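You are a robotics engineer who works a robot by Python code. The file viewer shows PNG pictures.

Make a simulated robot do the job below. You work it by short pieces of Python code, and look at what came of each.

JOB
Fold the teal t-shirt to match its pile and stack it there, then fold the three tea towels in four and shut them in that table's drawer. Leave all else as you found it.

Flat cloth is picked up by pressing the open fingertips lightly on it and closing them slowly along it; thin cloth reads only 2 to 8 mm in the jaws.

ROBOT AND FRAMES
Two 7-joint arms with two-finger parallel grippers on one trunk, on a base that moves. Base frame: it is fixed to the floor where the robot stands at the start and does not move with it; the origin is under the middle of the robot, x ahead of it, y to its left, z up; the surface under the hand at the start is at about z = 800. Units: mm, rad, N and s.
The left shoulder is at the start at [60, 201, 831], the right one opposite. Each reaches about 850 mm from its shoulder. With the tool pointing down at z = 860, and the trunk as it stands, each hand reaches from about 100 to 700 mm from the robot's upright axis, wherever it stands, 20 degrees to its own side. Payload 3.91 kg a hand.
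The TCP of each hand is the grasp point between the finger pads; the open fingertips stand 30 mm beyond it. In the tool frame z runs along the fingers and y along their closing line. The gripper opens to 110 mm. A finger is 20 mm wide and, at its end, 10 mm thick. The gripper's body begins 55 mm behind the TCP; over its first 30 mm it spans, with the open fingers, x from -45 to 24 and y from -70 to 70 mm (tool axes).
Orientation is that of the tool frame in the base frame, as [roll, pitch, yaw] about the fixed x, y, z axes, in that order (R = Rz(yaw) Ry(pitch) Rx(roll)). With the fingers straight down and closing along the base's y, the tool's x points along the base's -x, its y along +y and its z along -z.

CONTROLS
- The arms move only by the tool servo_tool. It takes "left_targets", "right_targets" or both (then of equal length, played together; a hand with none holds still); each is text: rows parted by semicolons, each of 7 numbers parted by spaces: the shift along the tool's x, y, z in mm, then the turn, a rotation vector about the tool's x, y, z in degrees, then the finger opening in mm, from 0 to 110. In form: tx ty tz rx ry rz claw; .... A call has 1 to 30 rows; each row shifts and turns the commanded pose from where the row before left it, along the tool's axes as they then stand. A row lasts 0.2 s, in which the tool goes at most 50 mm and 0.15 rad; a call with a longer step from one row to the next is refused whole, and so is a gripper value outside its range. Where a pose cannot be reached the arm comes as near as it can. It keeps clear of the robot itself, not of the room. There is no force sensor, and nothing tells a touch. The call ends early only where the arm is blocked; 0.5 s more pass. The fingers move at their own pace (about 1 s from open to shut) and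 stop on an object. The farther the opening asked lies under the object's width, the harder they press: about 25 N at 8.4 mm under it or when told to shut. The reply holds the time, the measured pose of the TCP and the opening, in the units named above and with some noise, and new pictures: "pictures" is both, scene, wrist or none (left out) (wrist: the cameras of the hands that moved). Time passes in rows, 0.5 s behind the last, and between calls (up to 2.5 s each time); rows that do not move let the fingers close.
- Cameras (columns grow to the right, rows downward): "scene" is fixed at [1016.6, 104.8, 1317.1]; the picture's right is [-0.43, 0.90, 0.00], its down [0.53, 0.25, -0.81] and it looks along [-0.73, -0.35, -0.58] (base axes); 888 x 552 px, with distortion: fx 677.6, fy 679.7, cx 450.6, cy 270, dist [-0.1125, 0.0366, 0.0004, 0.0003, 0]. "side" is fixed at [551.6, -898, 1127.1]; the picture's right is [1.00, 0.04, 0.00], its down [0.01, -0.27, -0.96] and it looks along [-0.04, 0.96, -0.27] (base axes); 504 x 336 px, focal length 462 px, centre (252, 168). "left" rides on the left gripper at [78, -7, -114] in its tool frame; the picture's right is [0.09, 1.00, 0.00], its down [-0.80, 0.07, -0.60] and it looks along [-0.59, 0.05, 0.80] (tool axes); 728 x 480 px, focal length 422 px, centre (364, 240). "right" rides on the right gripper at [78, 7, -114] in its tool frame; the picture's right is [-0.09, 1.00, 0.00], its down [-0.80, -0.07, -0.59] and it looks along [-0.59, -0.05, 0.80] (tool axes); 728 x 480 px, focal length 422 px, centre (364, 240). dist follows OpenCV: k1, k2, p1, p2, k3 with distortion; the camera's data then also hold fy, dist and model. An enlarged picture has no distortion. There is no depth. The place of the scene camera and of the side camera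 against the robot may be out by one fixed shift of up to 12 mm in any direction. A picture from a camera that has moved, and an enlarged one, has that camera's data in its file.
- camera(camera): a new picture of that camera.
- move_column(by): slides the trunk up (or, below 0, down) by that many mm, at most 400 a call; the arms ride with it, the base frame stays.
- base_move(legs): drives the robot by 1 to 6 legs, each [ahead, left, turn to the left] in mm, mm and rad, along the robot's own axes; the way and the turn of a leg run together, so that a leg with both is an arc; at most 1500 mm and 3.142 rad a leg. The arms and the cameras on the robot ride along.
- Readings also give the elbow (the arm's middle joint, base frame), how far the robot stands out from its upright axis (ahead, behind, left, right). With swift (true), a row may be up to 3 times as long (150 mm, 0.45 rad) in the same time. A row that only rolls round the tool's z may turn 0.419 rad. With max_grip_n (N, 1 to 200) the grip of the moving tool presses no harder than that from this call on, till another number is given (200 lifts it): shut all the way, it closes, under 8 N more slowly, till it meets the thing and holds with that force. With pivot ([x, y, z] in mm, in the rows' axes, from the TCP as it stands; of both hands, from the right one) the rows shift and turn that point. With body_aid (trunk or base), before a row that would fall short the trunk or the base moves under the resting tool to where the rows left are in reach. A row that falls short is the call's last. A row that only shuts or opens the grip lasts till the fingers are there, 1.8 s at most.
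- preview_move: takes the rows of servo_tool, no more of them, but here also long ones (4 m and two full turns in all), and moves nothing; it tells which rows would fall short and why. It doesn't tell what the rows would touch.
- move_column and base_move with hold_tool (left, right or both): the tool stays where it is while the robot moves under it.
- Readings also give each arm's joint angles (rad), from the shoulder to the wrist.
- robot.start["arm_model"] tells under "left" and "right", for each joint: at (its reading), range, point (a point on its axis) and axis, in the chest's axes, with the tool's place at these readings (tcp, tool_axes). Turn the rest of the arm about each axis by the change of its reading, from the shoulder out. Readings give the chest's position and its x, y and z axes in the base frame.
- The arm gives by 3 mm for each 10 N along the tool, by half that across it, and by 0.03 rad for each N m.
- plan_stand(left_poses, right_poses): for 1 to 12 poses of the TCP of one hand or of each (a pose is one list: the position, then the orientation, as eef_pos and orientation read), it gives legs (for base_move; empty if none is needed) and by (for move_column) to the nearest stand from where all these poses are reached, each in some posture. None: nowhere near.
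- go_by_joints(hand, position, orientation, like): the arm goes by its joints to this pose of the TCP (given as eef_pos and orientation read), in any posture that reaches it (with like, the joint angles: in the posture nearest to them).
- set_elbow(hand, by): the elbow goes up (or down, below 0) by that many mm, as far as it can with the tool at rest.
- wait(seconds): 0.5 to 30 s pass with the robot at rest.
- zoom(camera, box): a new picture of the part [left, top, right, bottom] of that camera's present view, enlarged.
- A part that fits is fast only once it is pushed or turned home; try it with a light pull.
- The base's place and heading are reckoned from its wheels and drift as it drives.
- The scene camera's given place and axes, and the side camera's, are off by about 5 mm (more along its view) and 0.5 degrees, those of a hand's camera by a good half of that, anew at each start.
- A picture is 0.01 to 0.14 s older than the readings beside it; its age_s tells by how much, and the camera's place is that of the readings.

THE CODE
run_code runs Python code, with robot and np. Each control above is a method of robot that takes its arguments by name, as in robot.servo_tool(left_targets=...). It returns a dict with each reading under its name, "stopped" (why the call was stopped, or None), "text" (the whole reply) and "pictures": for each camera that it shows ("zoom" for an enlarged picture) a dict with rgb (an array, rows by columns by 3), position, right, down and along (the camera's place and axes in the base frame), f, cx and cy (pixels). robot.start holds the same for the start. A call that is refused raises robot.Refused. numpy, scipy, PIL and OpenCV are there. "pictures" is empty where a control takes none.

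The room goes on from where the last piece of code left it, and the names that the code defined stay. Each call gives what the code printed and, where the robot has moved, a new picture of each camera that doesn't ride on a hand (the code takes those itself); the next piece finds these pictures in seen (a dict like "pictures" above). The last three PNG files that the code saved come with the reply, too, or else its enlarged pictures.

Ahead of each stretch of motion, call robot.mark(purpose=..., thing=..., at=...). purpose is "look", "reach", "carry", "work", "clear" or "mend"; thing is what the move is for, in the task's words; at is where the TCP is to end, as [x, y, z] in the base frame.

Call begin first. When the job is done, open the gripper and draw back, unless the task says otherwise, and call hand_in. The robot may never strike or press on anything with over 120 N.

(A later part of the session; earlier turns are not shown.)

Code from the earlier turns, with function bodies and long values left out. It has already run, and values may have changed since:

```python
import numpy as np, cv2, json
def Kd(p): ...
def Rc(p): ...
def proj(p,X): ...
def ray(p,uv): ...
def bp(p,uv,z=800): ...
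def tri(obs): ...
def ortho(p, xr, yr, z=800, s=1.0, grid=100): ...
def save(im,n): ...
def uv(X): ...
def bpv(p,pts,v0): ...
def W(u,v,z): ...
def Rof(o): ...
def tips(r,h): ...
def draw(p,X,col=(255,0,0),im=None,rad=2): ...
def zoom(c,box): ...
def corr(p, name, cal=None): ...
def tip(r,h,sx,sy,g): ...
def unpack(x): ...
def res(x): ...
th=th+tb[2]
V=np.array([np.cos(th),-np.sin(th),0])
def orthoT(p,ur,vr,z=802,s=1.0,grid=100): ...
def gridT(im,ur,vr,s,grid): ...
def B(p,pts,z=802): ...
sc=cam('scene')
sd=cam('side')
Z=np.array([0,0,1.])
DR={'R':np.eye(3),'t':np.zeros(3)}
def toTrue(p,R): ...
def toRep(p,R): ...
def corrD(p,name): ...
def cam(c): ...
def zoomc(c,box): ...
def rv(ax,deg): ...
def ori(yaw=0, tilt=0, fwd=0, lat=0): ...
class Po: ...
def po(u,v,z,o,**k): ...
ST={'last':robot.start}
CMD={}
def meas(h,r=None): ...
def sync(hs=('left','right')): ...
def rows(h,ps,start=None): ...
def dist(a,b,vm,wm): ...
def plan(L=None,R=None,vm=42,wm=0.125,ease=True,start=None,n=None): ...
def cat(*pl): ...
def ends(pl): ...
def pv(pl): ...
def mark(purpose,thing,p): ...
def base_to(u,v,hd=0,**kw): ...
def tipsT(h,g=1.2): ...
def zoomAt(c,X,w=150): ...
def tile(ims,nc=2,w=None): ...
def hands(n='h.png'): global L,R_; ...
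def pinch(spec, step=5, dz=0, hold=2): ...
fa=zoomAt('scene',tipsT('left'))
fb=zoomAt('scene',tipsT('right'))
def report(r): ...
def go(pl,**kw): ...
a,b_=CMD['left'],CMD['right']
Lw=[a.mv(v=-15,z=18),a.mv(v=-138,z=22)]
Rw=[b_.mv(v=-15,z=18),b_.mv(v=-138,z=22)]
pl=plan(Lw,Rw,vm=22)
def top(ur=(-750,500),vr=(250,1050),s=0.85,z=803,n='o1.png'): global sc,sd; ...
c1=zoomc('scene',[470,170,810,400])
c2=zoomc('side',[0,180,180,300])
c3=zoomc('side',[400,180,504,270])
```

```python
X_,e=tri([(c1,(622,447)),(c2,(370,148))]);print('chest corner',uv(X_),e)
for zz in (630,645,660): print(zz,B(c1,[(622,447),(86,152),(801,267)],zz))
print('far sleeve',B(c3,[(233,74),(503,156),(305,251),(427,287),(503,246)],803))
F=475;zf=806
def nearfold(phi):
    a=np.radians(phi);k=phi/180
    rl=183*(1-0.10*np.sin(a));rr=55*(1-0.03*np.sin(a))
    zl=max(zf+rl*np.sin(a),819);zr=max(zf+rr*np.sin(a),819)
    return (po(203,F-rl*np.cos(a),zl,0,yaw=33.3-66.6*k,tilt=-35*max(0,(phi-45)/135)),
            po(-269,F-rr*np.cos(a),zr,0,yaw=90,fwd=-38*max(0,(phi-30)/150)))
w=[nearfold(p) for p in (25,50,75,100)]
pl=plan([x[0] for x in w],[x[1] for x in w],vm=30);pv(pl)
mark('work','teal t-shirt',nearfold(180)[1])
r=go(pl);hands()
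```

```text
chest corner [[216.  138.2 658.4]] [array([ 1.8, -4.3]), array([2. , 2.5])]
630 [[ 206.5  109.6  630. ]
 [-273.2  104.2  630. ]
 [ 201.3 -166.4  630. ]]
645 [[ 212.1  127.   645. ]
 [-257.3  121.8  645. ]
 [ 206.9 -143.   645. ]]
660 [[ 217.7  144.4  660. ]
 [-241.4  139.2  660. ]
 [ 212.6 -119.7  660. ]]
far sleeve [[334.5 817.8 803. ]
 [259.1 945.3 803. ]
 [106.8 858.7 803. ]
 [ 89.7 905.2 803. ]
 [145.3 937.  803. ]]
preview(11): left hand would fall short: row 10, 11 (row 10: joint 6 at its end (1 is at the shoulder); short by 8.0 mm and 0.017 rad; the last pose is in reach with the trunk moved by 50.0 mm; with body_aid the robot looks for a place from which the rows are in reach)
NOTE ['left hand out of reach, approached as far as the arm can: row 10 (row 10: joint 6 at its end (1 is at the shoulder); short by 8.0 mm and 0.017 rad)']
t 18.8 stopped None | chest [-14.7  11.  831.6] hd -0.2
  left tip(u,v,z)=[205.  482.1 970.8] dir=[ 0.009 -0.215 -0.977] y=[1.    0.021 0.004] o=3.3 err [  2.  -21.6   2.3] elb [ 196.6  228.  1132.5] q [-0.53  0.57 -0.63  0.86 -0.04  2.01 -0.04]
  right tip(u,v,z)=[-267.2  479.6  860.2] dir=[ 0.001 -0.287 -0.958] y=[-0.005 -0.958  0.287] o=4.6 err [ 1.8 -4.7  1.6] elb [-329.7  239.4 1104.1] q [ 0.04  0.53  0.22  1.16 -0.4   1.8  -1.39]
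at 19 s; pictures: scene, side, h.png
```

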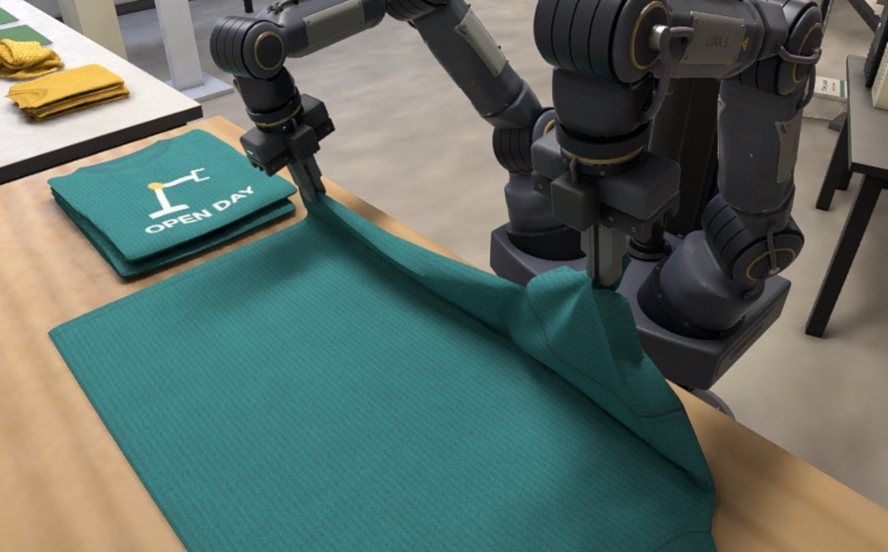

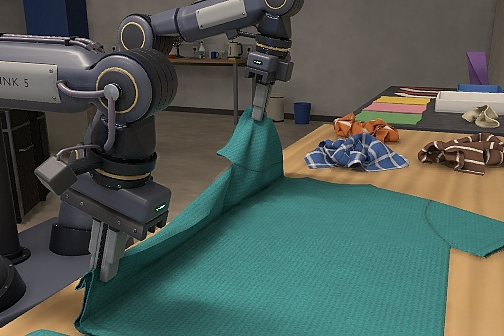

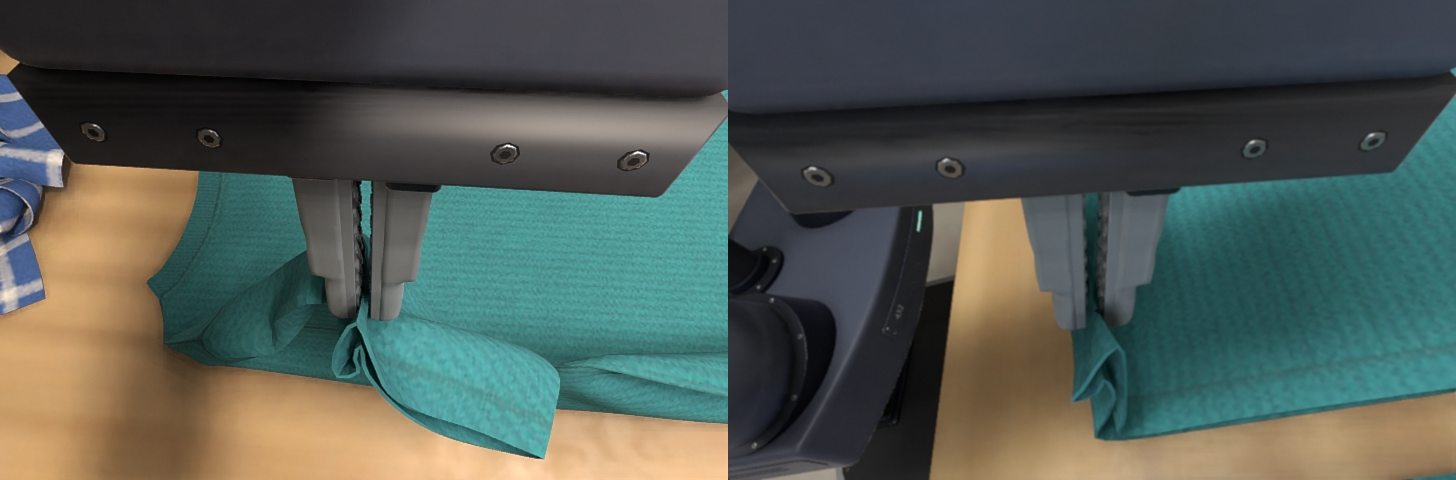

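```python
sync()
c1=zoomc('scene',[270,170,730,520]);c2=zoomc('side',[50,90,320,336])
save(c1['rgb'],'z1.png');save(cv2.resize(c2['rgb'],None,fx=2,fy=2,interpolation=cv2.INTER_CUBIC),'z2.png')
c3=zoomc('side',[170,95,300,205]);save(cv2.resize(c3['rgb'],None,fx=2,fy=2,interpolation=cv2.INTER_CUBIC),'z3.png')
```

```text
at 19 s; pictures: z1.png, z2.png, z3.png
```

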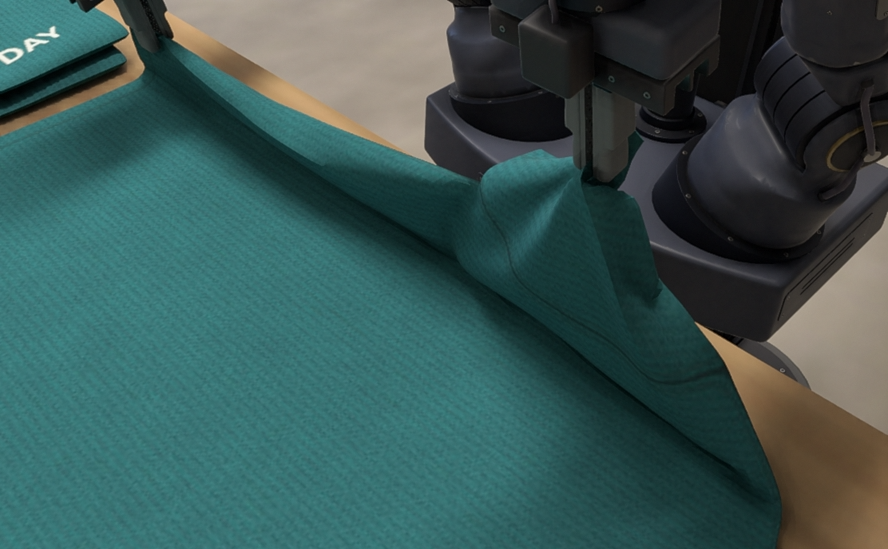

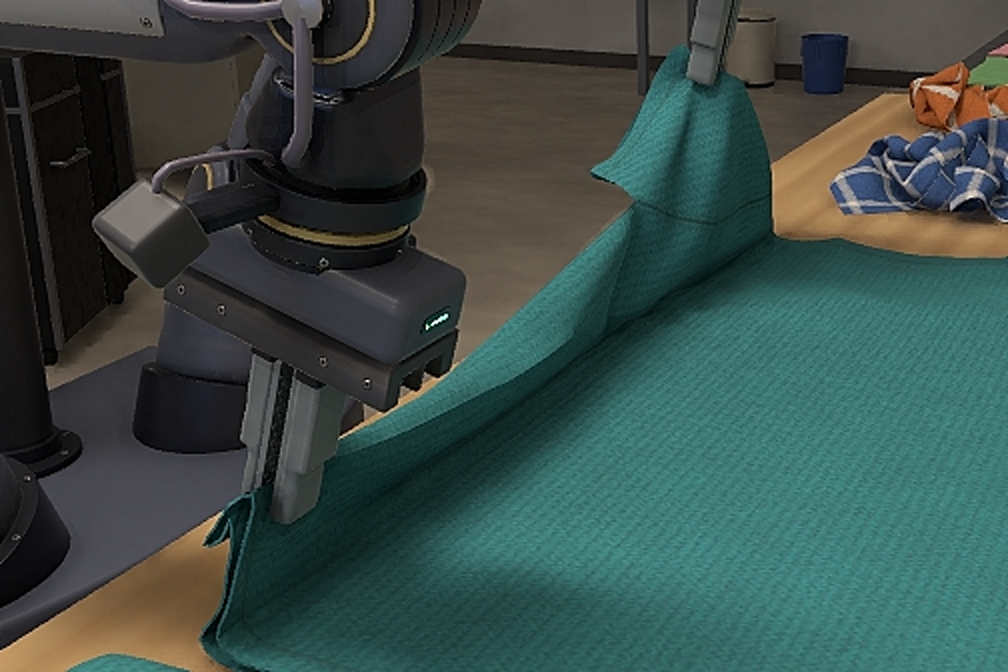

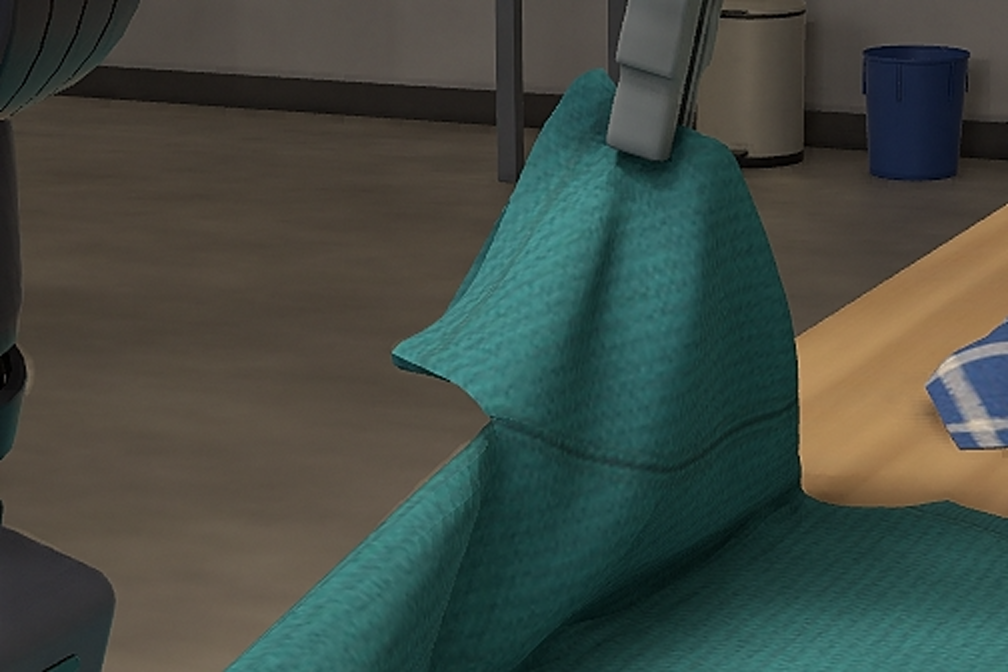

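```python
def go(pl,force=False,**kw):
    n=len(next(iter(pl.values())));i=0
    while i<n:
        m=min(30,n-i)
        if n>30 and n-i>30 and n-i<36: m=(n-i)//2
        args={h+'_targets':rows(h,p[i:i+m]) for h,p in pl.items()}
        if not force:
            t=robot.preview_move(**args)['text']
            if 'every row is in reach' not in t: print('NOT RUN (from row %d of %d):'%(i,n),t);return None
        r=robot.servo_tool(**args,**kw)
        for h,p in pl.items(): CMD[h]=p[i+m-1]
        i+=m;ST['last']=r
        extra=[l for l in r['text'].split('\n') if (':' not in l or l.split(':')[0] not in robot.start) and 'allow a turn' not in l]
        if extra: print('NOTE',extra)
        if r['stopped'] or any('out of reach' in l for l in extra): report(r);sync(list(pl));print('RESYNCED');return r
    report(r);return r
def column(by,**kw):
    r=robot.move_column(by=by,**kw);ST['last']=r;sync();report(r);return r
mark('work','teal t-shirt',nearfold(180)[1])
r=column(60,hold_tool='both')
r=base_to(-15,200,0,hold_tool='both')
print([l for l in r['text'].split('\n') if l.split(':')[0] not in robot.start])
fa=zoomAt('scene',tipsT('left'));fb=zoomAt('scene',tipsT('right'));fc=zoomAt('side',tipsT('left'),84);fd=zoomAt('side',tipsT('right'),100)
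save(tile([draw(fa,tipsT('left')),draw(fb,tipsT('right')),draw(fc,tipsT('left')),draw(fd,tipsT('right'))]),'z1.png')
```

```text
t 20.9 stopped None | chest [-15.2  10.7 888.9] hd -0.2
  left tip(u,v,z)=[205.  482.1 970.8] dir=[ 0.003 -0.209 -0.978] y=[ 1.     0.016 -0.001] o=3.3 err [0. 0. 0.] elb [ 198.9  215.5 1192.7] q [-0.55  0.54 -0.64  1.09 -0.04  1.81 -0.03]
  right tip(u,v,z)=[-266.9  479.6  859.9] dir=[ 0.001 -0.287 -0.958] y=[-0.003 -0.958  0.287] o=4.6 err [0. 0. 0.] elb [-332.   248.3 1150.7] q [ 0.09  0.56  0.22  1.3  -0.42  1.64 -1.36]
leg [1.893e+02 5.790e-01 4.000e-03]
t 25.2 stopped None | chest [-16.6 200.8 889.1] hd -0.1
  left tip(u,v,z)=[203.9 486.1 970. ] dir=[ 0.004 -0.209 -0.978] y=[ 1.     0.024 -0.001] o=3.3 err [0. 0. 0.] elb [ 321.1  245.6 1201.4] q [-0.89 -0.08 -0.53  1.76 -0.29  1.77  0.37]
  right tip(u,v,z)=[-268.2  482.   860.5] dir=[ 0.001 -0.287 -0.958] y=[-0.005 -0.958  0.287] o=4.6 err [0. 0. 0.] elb [-334.   266.8 1207.5] q [ 0.16  0.02  0.23  2.   -0.32  1.46 -1.36]
[]
at 26 s; pictures: scene, side, z1.png
```

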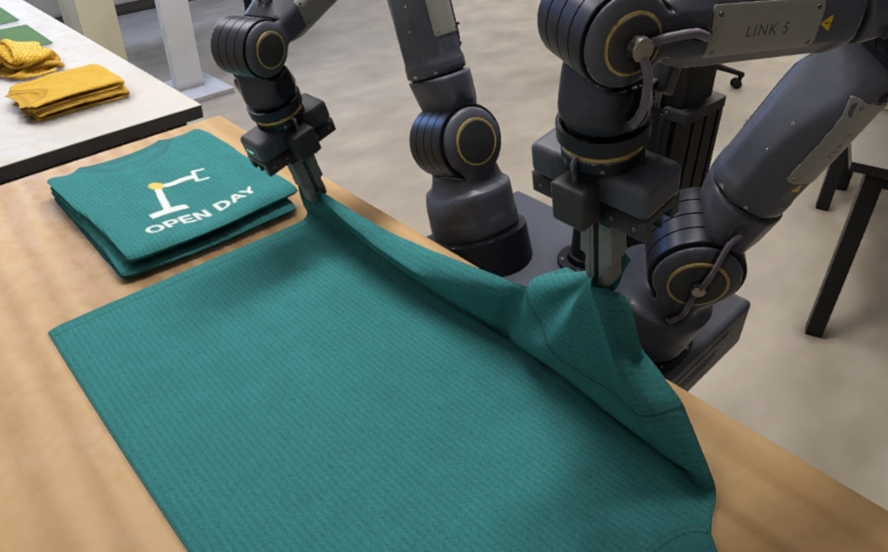

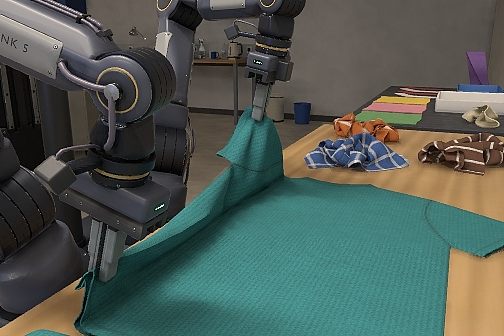

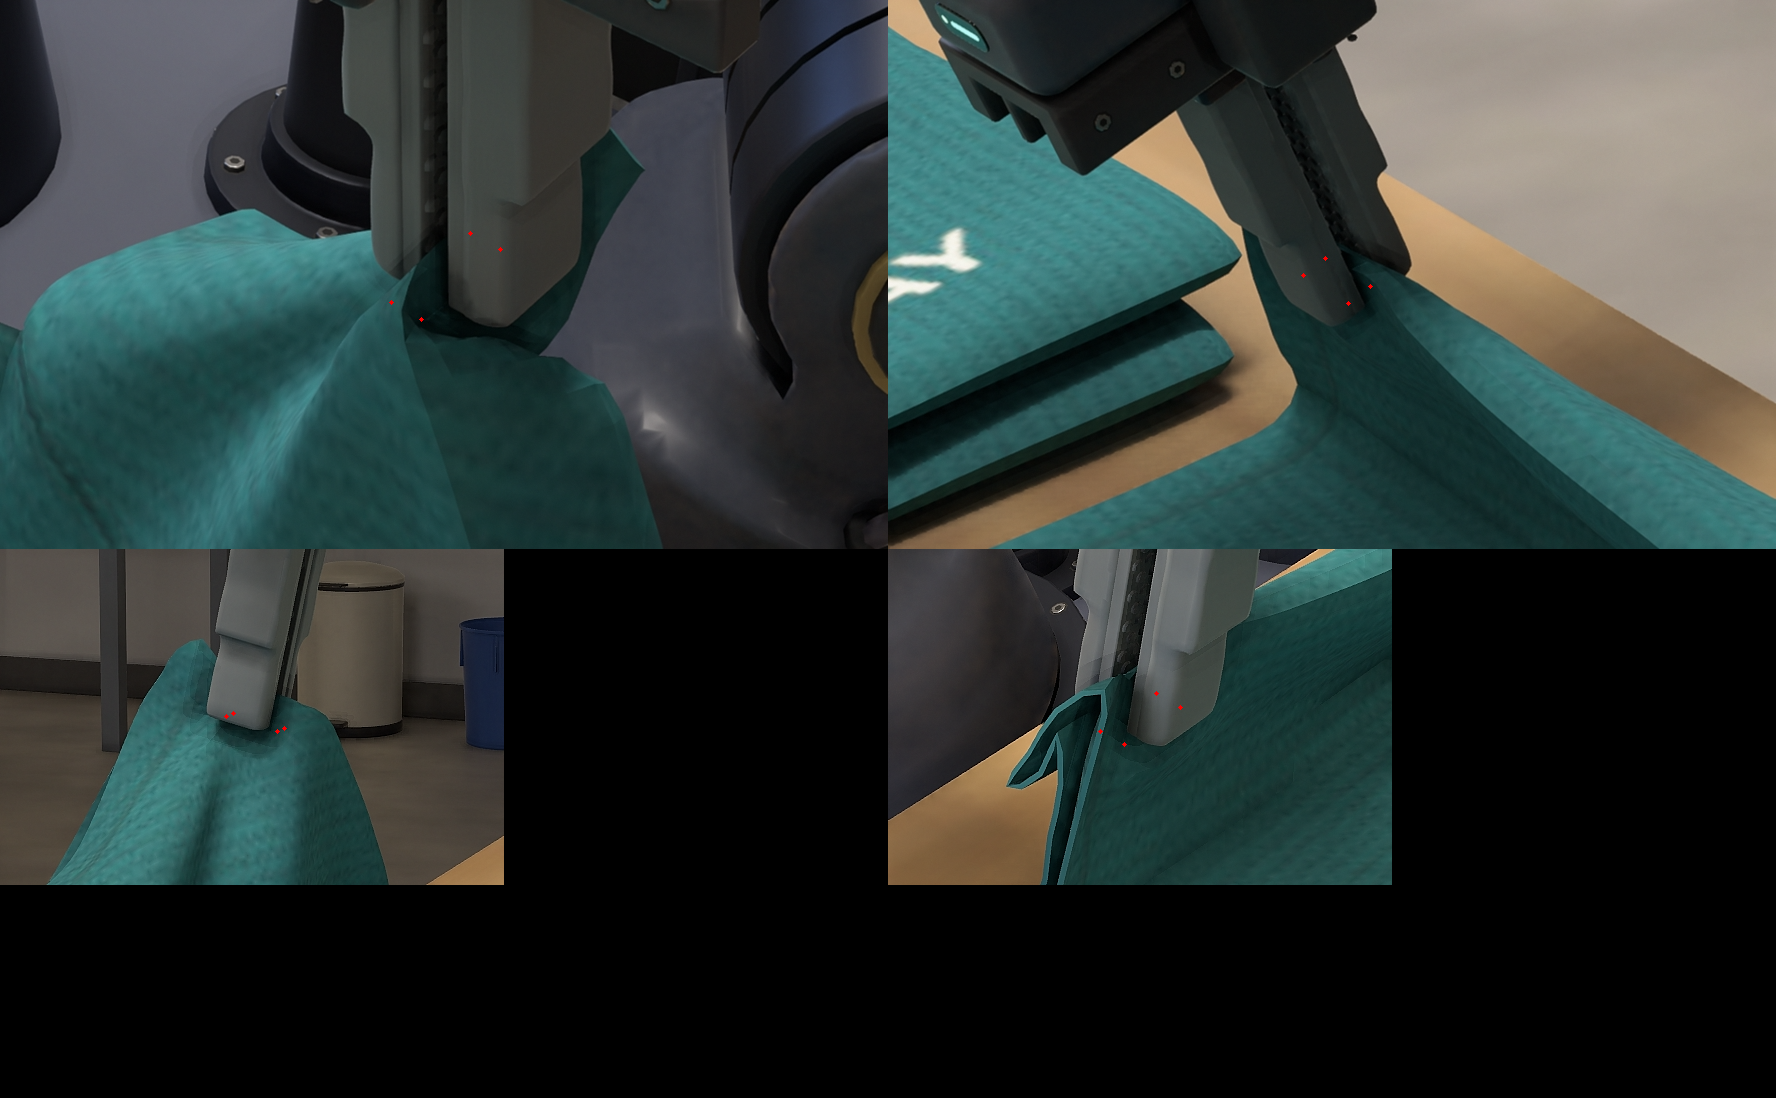

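```python
DR['t']=-3*V;sync()
def nearfold(phi):
    a=np.radians(phi);k=phi/180
    rl=184*(1-0.05*np.sin(a));rr=56
    zl=max(zf+rl*np.sin(a),820);zr=max(zf+rr*np.sin(a),820)
    return (po(206,F-rl*np.cos(a),zl,0,yaw=33.3-66.6*k,tilt=-33*max(0,(phi-45)/135)),
            po(-269,F-rr*np.cos(a),zr,0,yaw=90,fwd=-36*max(0,(phi-30)/150)))
w=[nearfold(p) for p in (115,135,155,170,180)]
pl=plan([x[0] for x in w],[x[1] for x in w],vm=28)
r=go(pl);hands();top()
```

```text
t 29.3 stopped None | chest [-15.  199.5 889.2] hd -0.1
  left tip(u,v,z)=[206.8 659.7 819.5] dir=[ 0.299 -0.455 -0.839] y=[0.837 0.548 0.001] o=3.3 err [ 0.8  0.7 -0.5] elb [ 156.9  482.4 1140.2] q [-0.47  0.83 -0.52  1.26 -0.24  1.67 -0.46]
  right tip(u,v,z)=[-268.9  530.2  819.8] dir=[ 0.003 -0.586 -0.811] y=[-0.005 -0.811  0.586] o=4.6 err [ 0.1 -0.8 -0.2] elb [-341.   406.4 1166. ] q [ 0.16  0.46  0.19  1.7  -0.34  1.66 -1.33]
at 29 s; pictures: scene, side, h.png, o1.png
```

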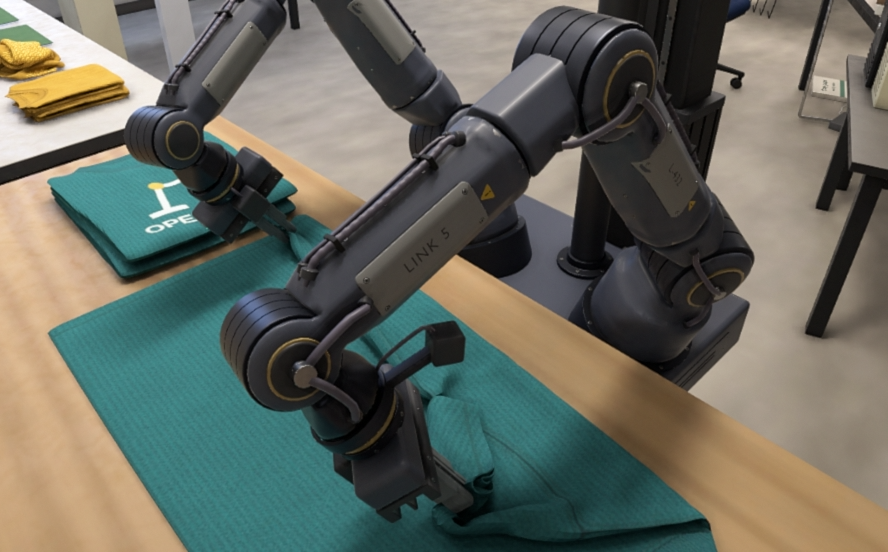

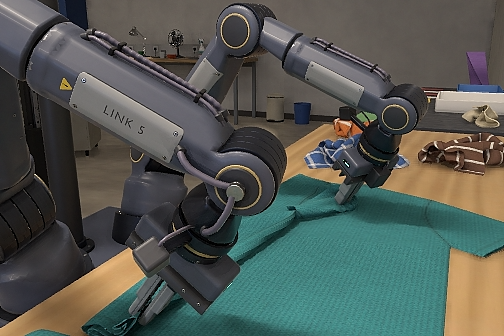

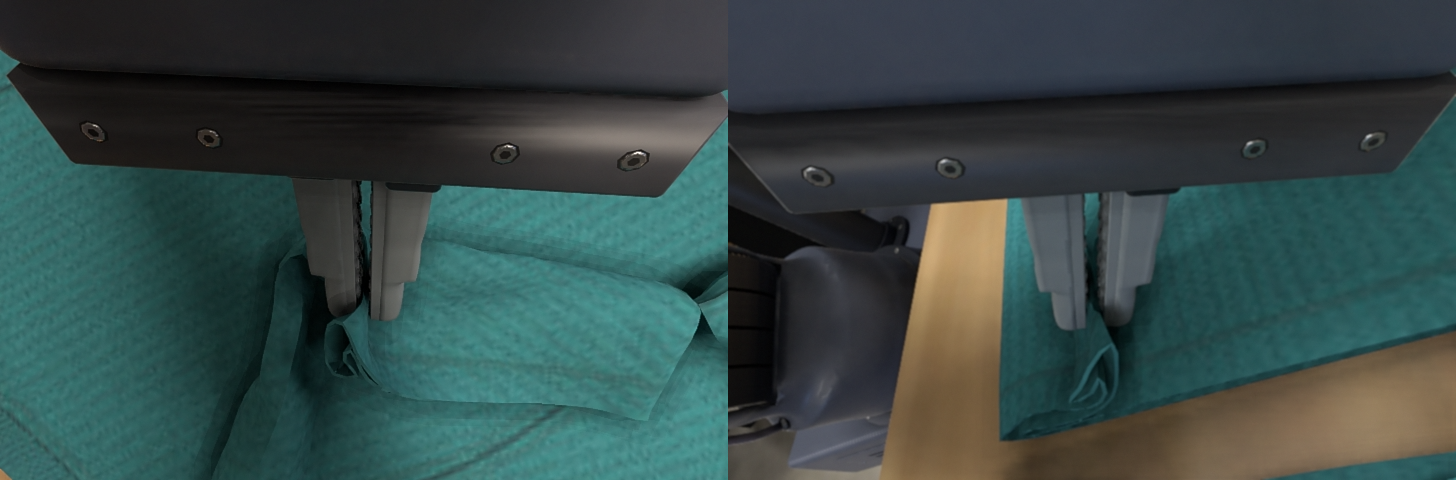

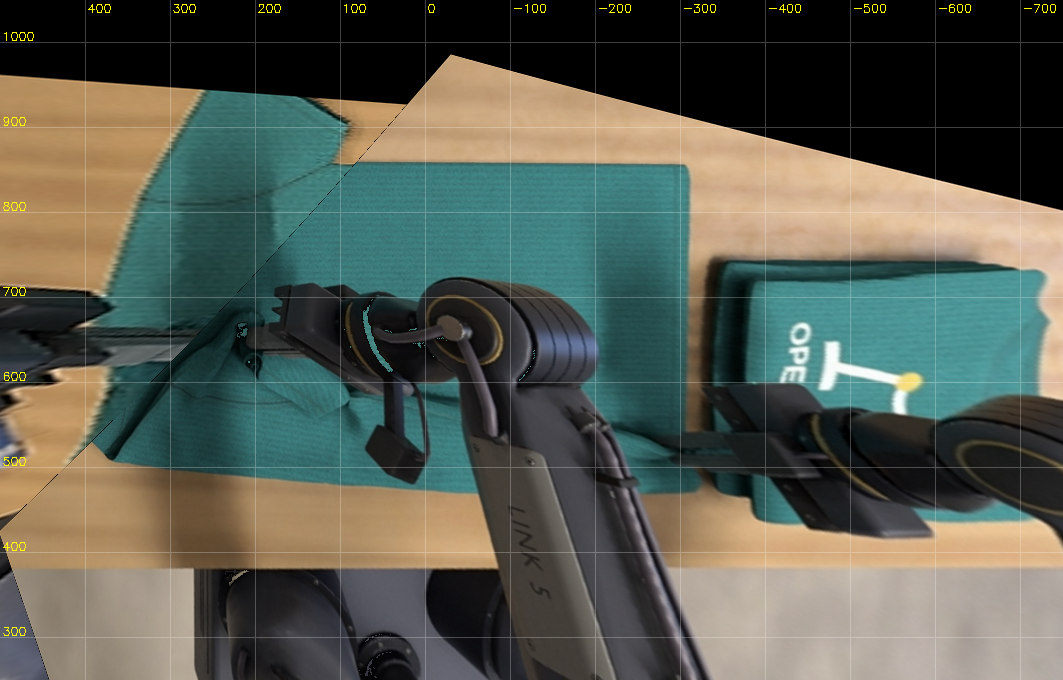

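```python
c1=zoomc('scene',[400,360,740,552]);c2=zoomc('side',[240,160,400,250])
save(c1['rgb'],'z1.png');save(cv2.resize(c2['rgb'],None,fx=2,fy=2,interpolation=cv2.INTER_CUBIC),'z2.png')
c3=zoomc('side',[70,240,230,336]);save(cv2.resize(c3['rgb'],None,fx=2,fy=2,interpolation=cv2.INTER_CUBIC),'z3.png')
```

```text
at 29 s; pictures: z1.png, z2.png, z3.png
```

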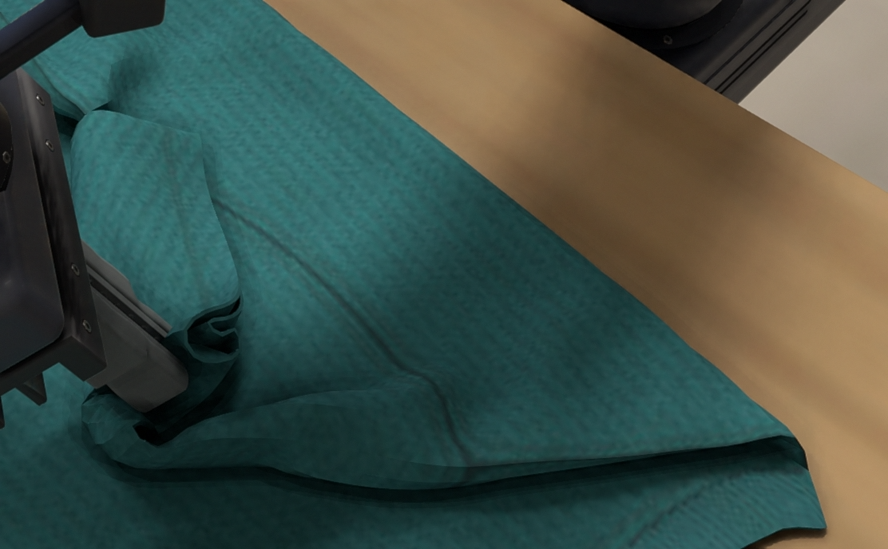

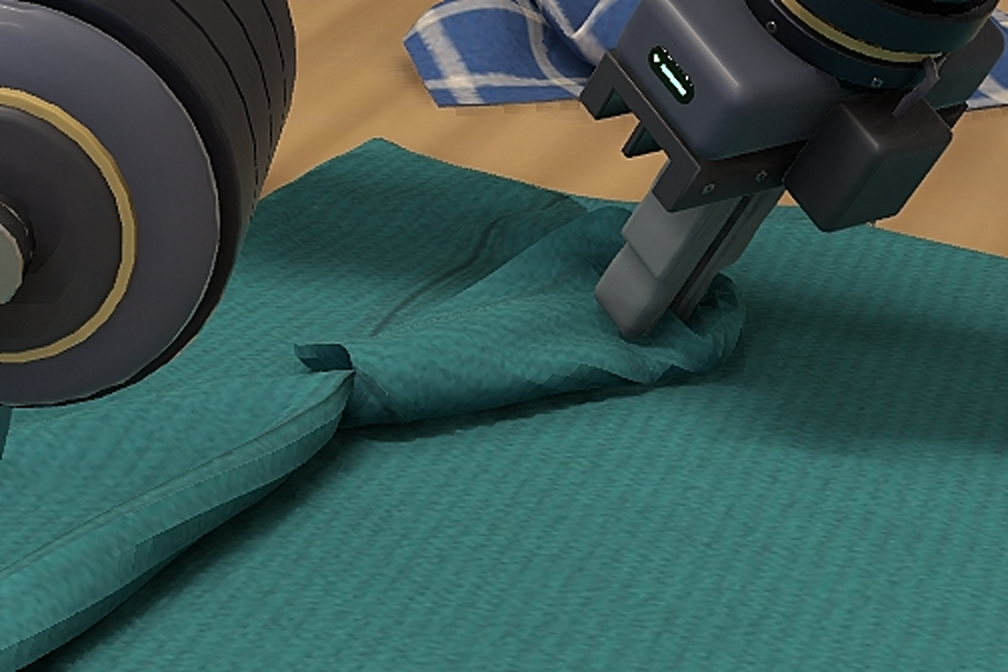

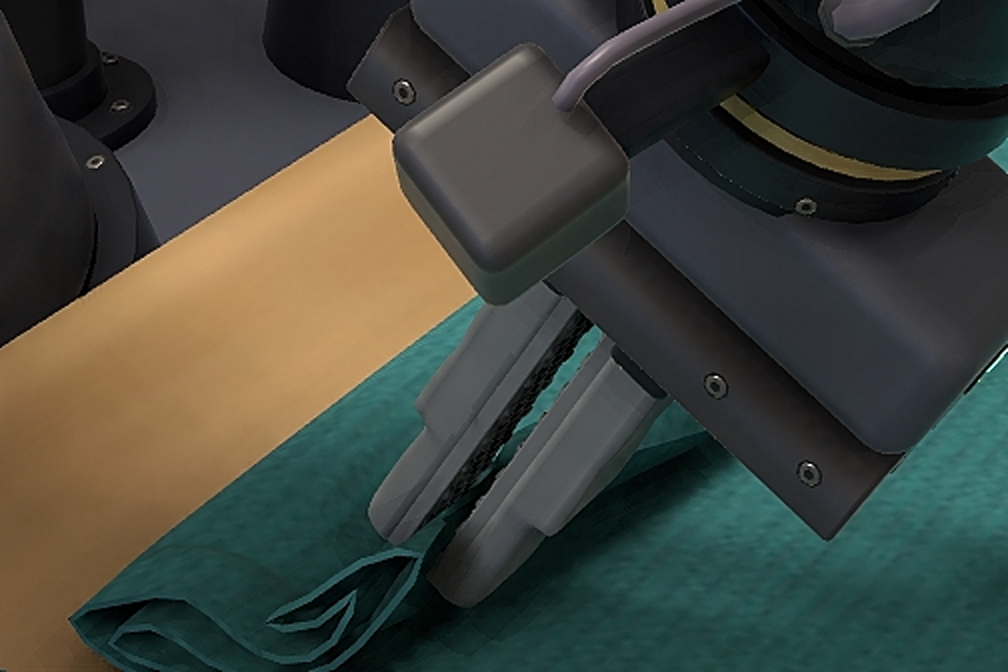

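```python
mark('mend','teal t-shirt',po(230,620,824,0))
pl=plan([po(214,625,880,0,yaw=-28,tilt=-33),po(222,540,935,0,yaw=-20,tilt=-30)],None,vm=30)
r=go(pl);top();hands()
```

```text
t 31.1 stopped None | chest [-14.8 199.1 889.2] hd -0.1
  left tip(u,v,z)=[219.8 539.6 934.7] dir=[ 0.175 -0.471 -0.864] y=[0.938 0.346 0.001] o=3.3 err [-2.2 -0.4 -0.3] elb [ 226.6  350.6 1211.4] q [-0.68  0.35 -0.59  1.55 -0.26  1.85 -0.2 ]
  right tip(u,v,z)=[-268.8  530.1  820. ] dir=[ 0.003 -0.586 -0.811] y=[-0.005 -0.811  0.586] o=4.6 err [ 0.2 -0.9 -0. ] elb [-341.   406.4 1166. ] q [ 0.16  0.46  0.19  1.7  -0.34  1.66 -1.33]
at 31 s; pictures: scene, side, o1.png, h.png
```

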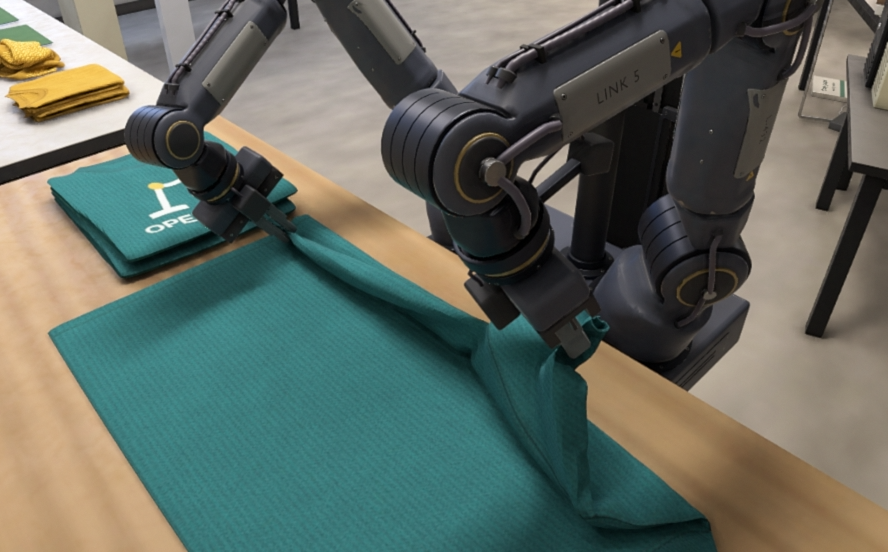

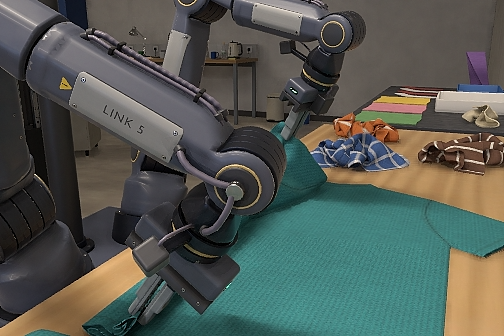

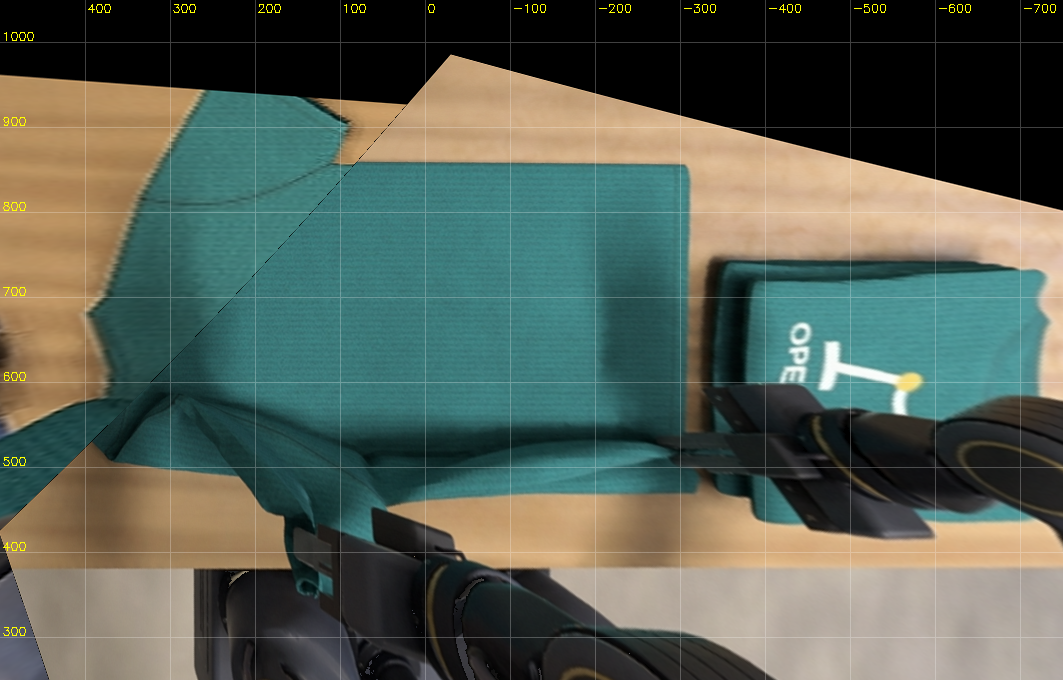

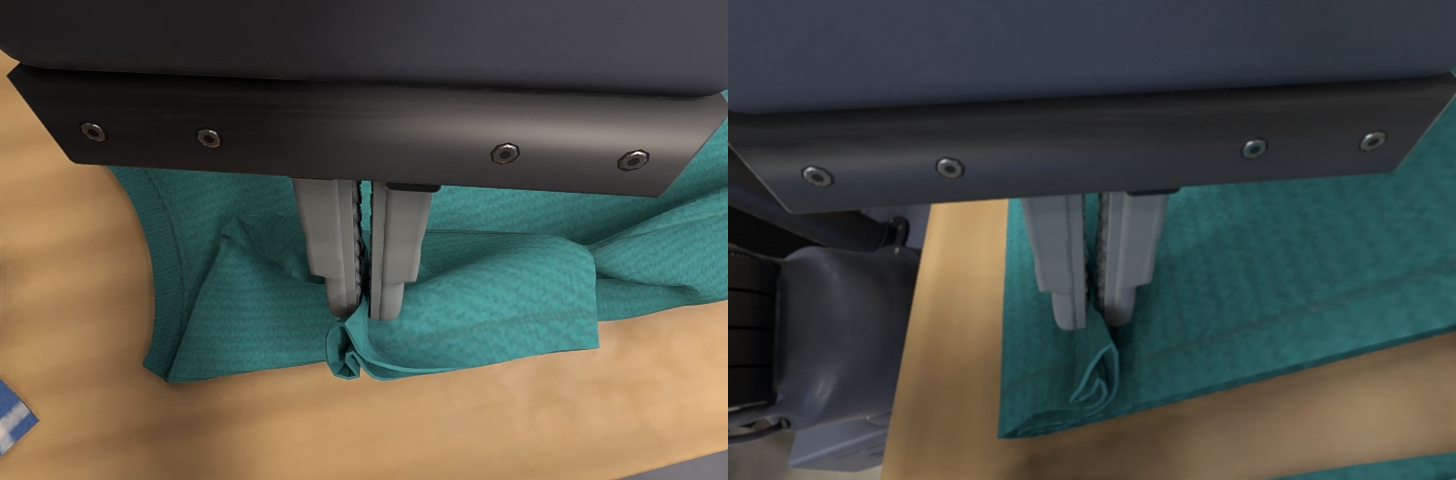

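```python
pl=plan([po(220,490,972,0,yaw=-12,tilt=-28),po(218,445,976,0,yaw=-8,tilt=-26)],None,vm=30)
r=go(pl);top();hands()
```

```text
t 32.8 stopped None | chest [-16.1 198.4 889.4] hd -0.1
  left tip(u,v,z)=[218.1 445.2 977.1] dir=[ 0.062 -0.433 -0.899] y=[ 0.989  0.147 -0.002] o=3.3 err [0.1 0.2 1.1] elb [ 308.3  252.4 1204.7] q [-0.84 -0.02 -0.54  1.75 -0.25  1.96  0.21]
  right tip(u,v,z)=[-268.4  529.9  820.1] dir=[ 0.004 -0.588 -0.809] y=[-0.003 -0.809  0.588] o=5.2 err [ 0.6 -1.1  0.1] elb [-341.   406.4 1166. ] q [ 0.16  0.46  0.19  1.69 -0.34  1.66 -1.33]
at 34 s; pictures: scene, side, o1.png, h.png
```

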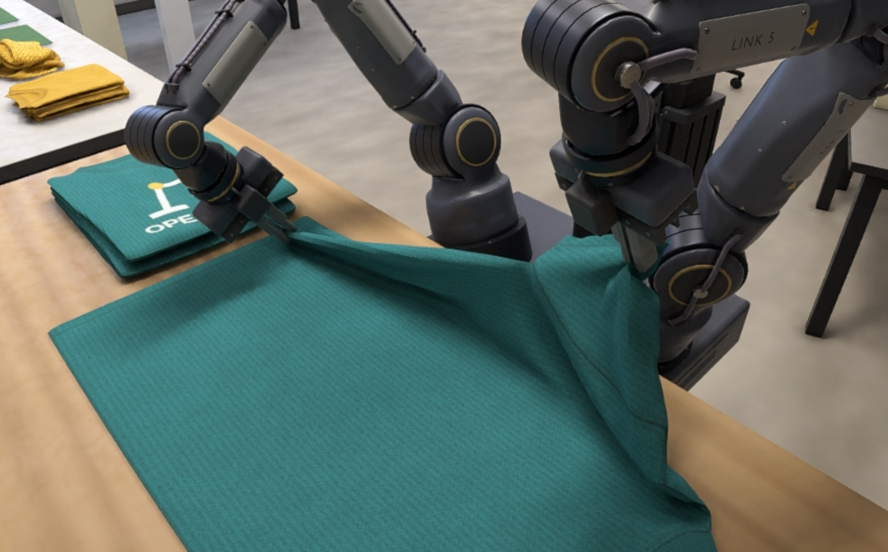

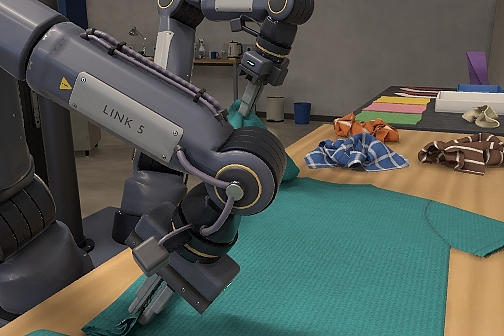

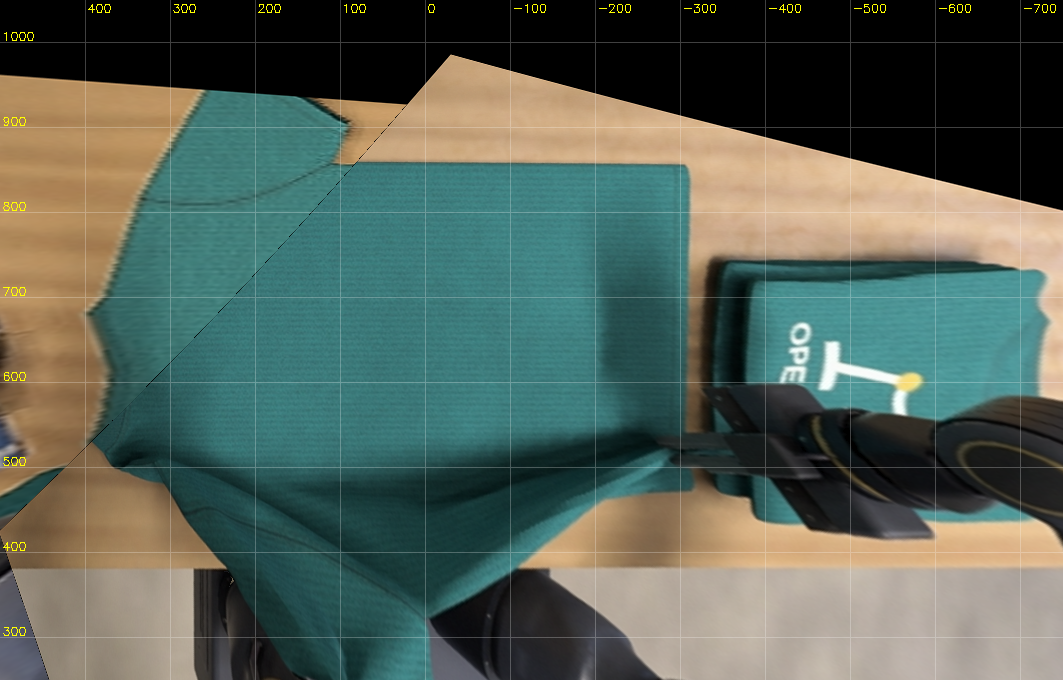

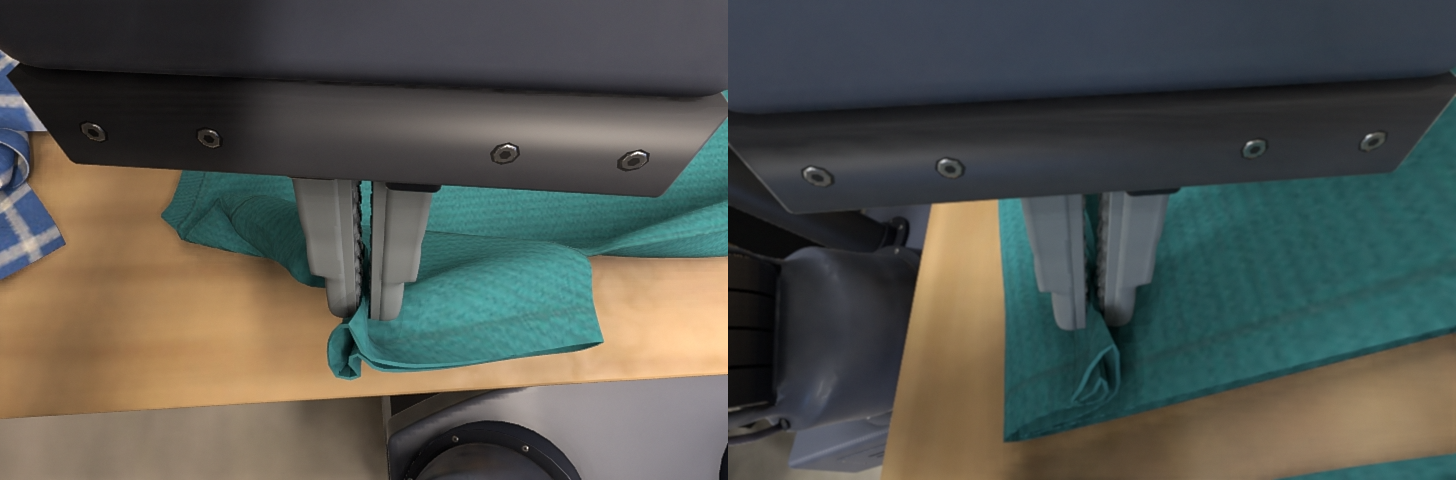

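```python
pl=plan([po(212,400,950,0,yaw=5,tilt=-15),po(206,345,905,0,yaw=15,tilt=-8)],[po(-269,495,855,0,yaw=90,fwd=-22),po(-269,450,852,0,yaw=90,fwd=-12)],vm=30)
r=go(pl);top();hands()
```

```text
t 36.1 stopped None | chest [-15.2 196.6 889.2] hd -0.1
  left tip(u,v,z)=[205.1 344.3 905. ] dir=[-0.038 -0.131 -0.991] y=[ 0.967 -0.254 -0.004] o=3.3 err [-0.9 -0.7 -0. ] elb [ 414.9  143.5 1109. ] q [-0.85 -0.58 -0.21  2.27 -0.27  1.74  0.97]
  right tip(u,v,z)=[-269.6  448.2  852.4] dir=[-0.    -0.209 -0.978] y=[-0.    -0.978  0.209] o=4.8 err [-0.6 -1.8  0.4] elb [-328.2  219.6 1204.8] q [ 0.16 -0.12  0.22  2.14 -0.31  1.36 -1.39]
at 36 s; pictures: scene, side, o1.png, h.png
```

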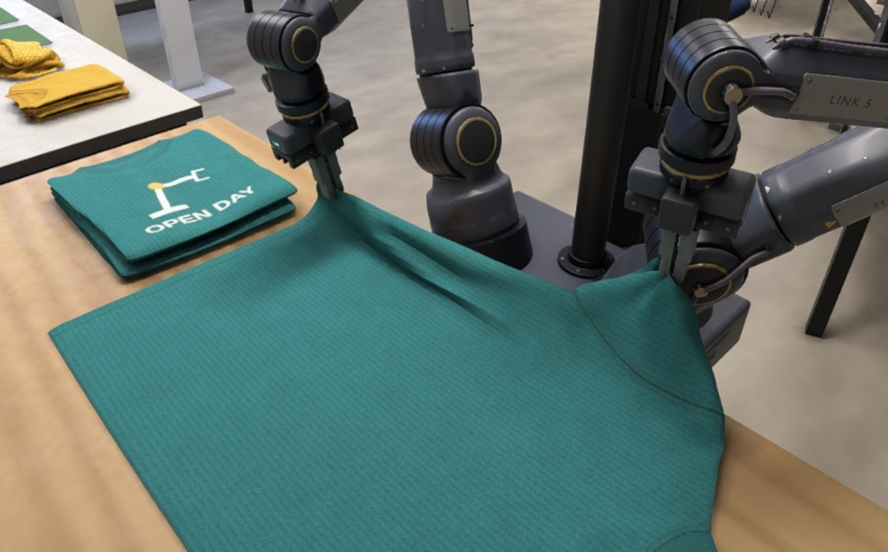

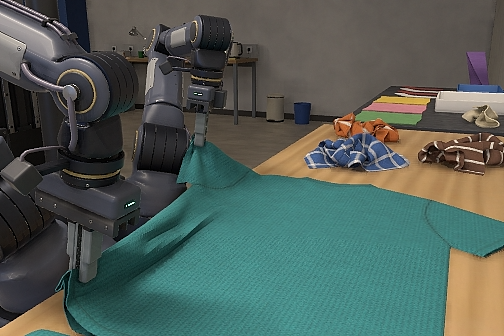

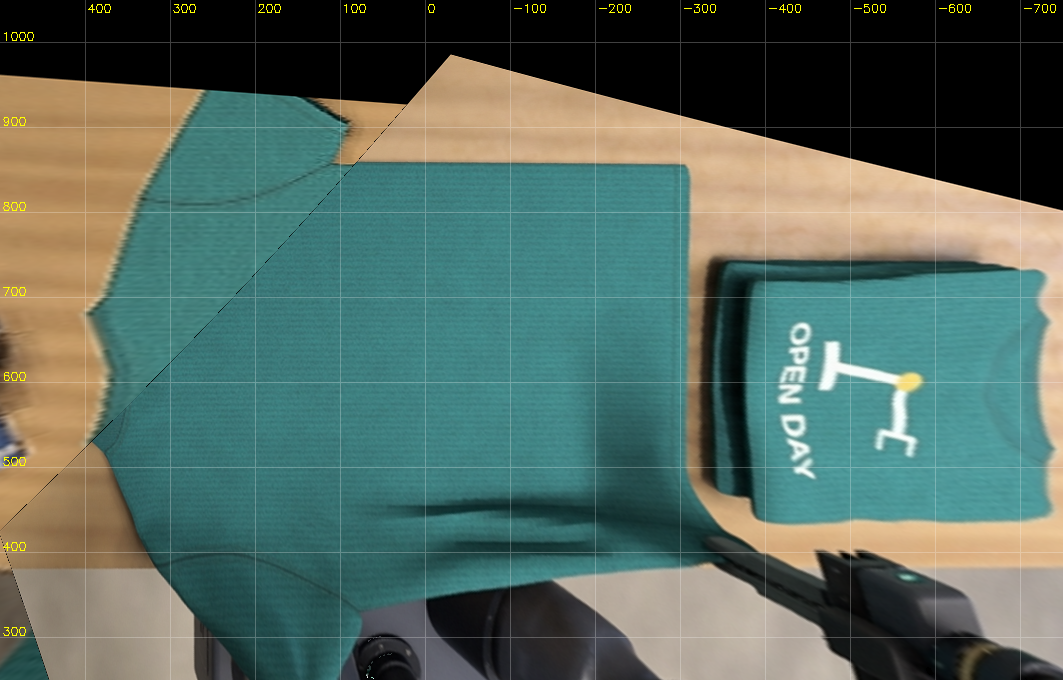

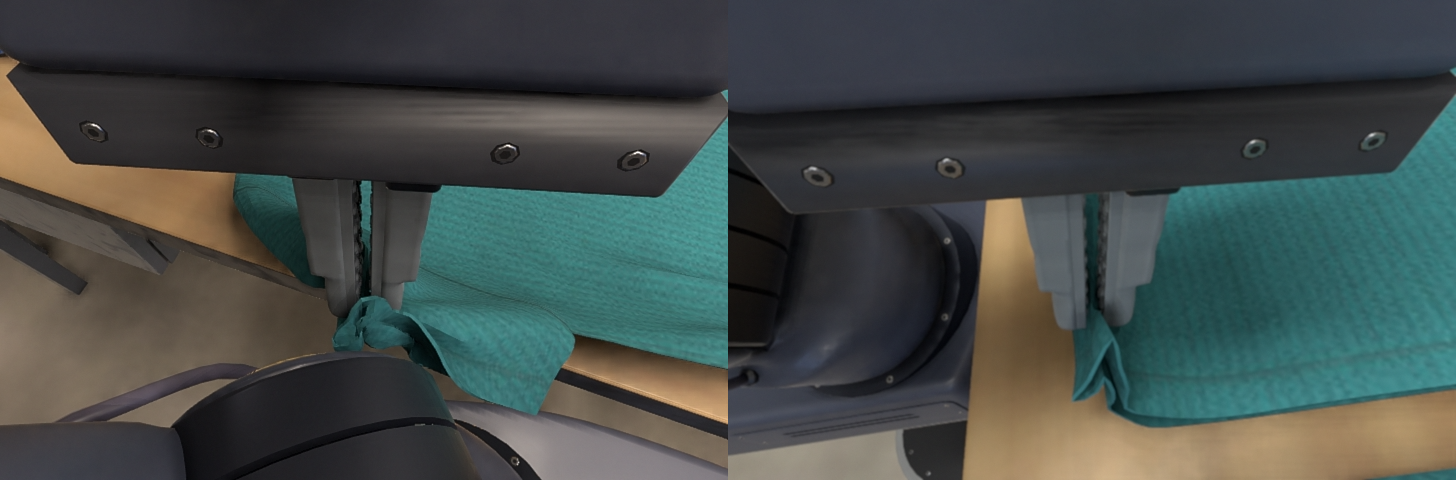

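```python
mark('work','teal t-shirt',po(221,612,824,0))
Lw=[po(208,410,938,0,yaw=5,tilt=-14),po(212,480,945,0,yaw=-8,tilt=-24),po(217,555,895,0,yaw=-22,tilt=-34),po(221,612,826,0,yaw=-33,tilt=-40)]
Rw=[po(-269,465,858,0,yaw=90,fwd=-16),po(-269,485,859,0,yaw=90,fwd=-22),po(-269,512,845,0,yaw=90,fwd=-30),po(-269,531,821,0,yaw=90,fwd=-36)]
r=go(plan(Lw,Rw,vm=28));top();hands()
```

```text
t 39.8 stopped None | chest [-15.  200.  889.8] hd -0.1
  left tip(u,v,z)=[219.9 611.6 826.6] dir=[ 0.352 -0.541 -0.764] y=[0.839 0.544 0.002] o=3.3 err [-1.1 -0.4  0.6] elb [ 156.8  463.2 1153.9] q [-0.52  0.78 -0.57  1.41 -0.28  1.7  -0.44]
  right tip(u,v,z)=[-269.   530.1  821.1] dir=[ 0.002 -0.582 -0.814] y=[ 0.001 -0.814  0.582] o=4.9 err [-0.  -0.9  0.1] elb [-346.6  407.2 1163.8] q [ 0.15  0.46  0.19  1.7  -0.34  1.66 -1.33]
at 40 s; pictures: scene, side, o1.png, h.png
```

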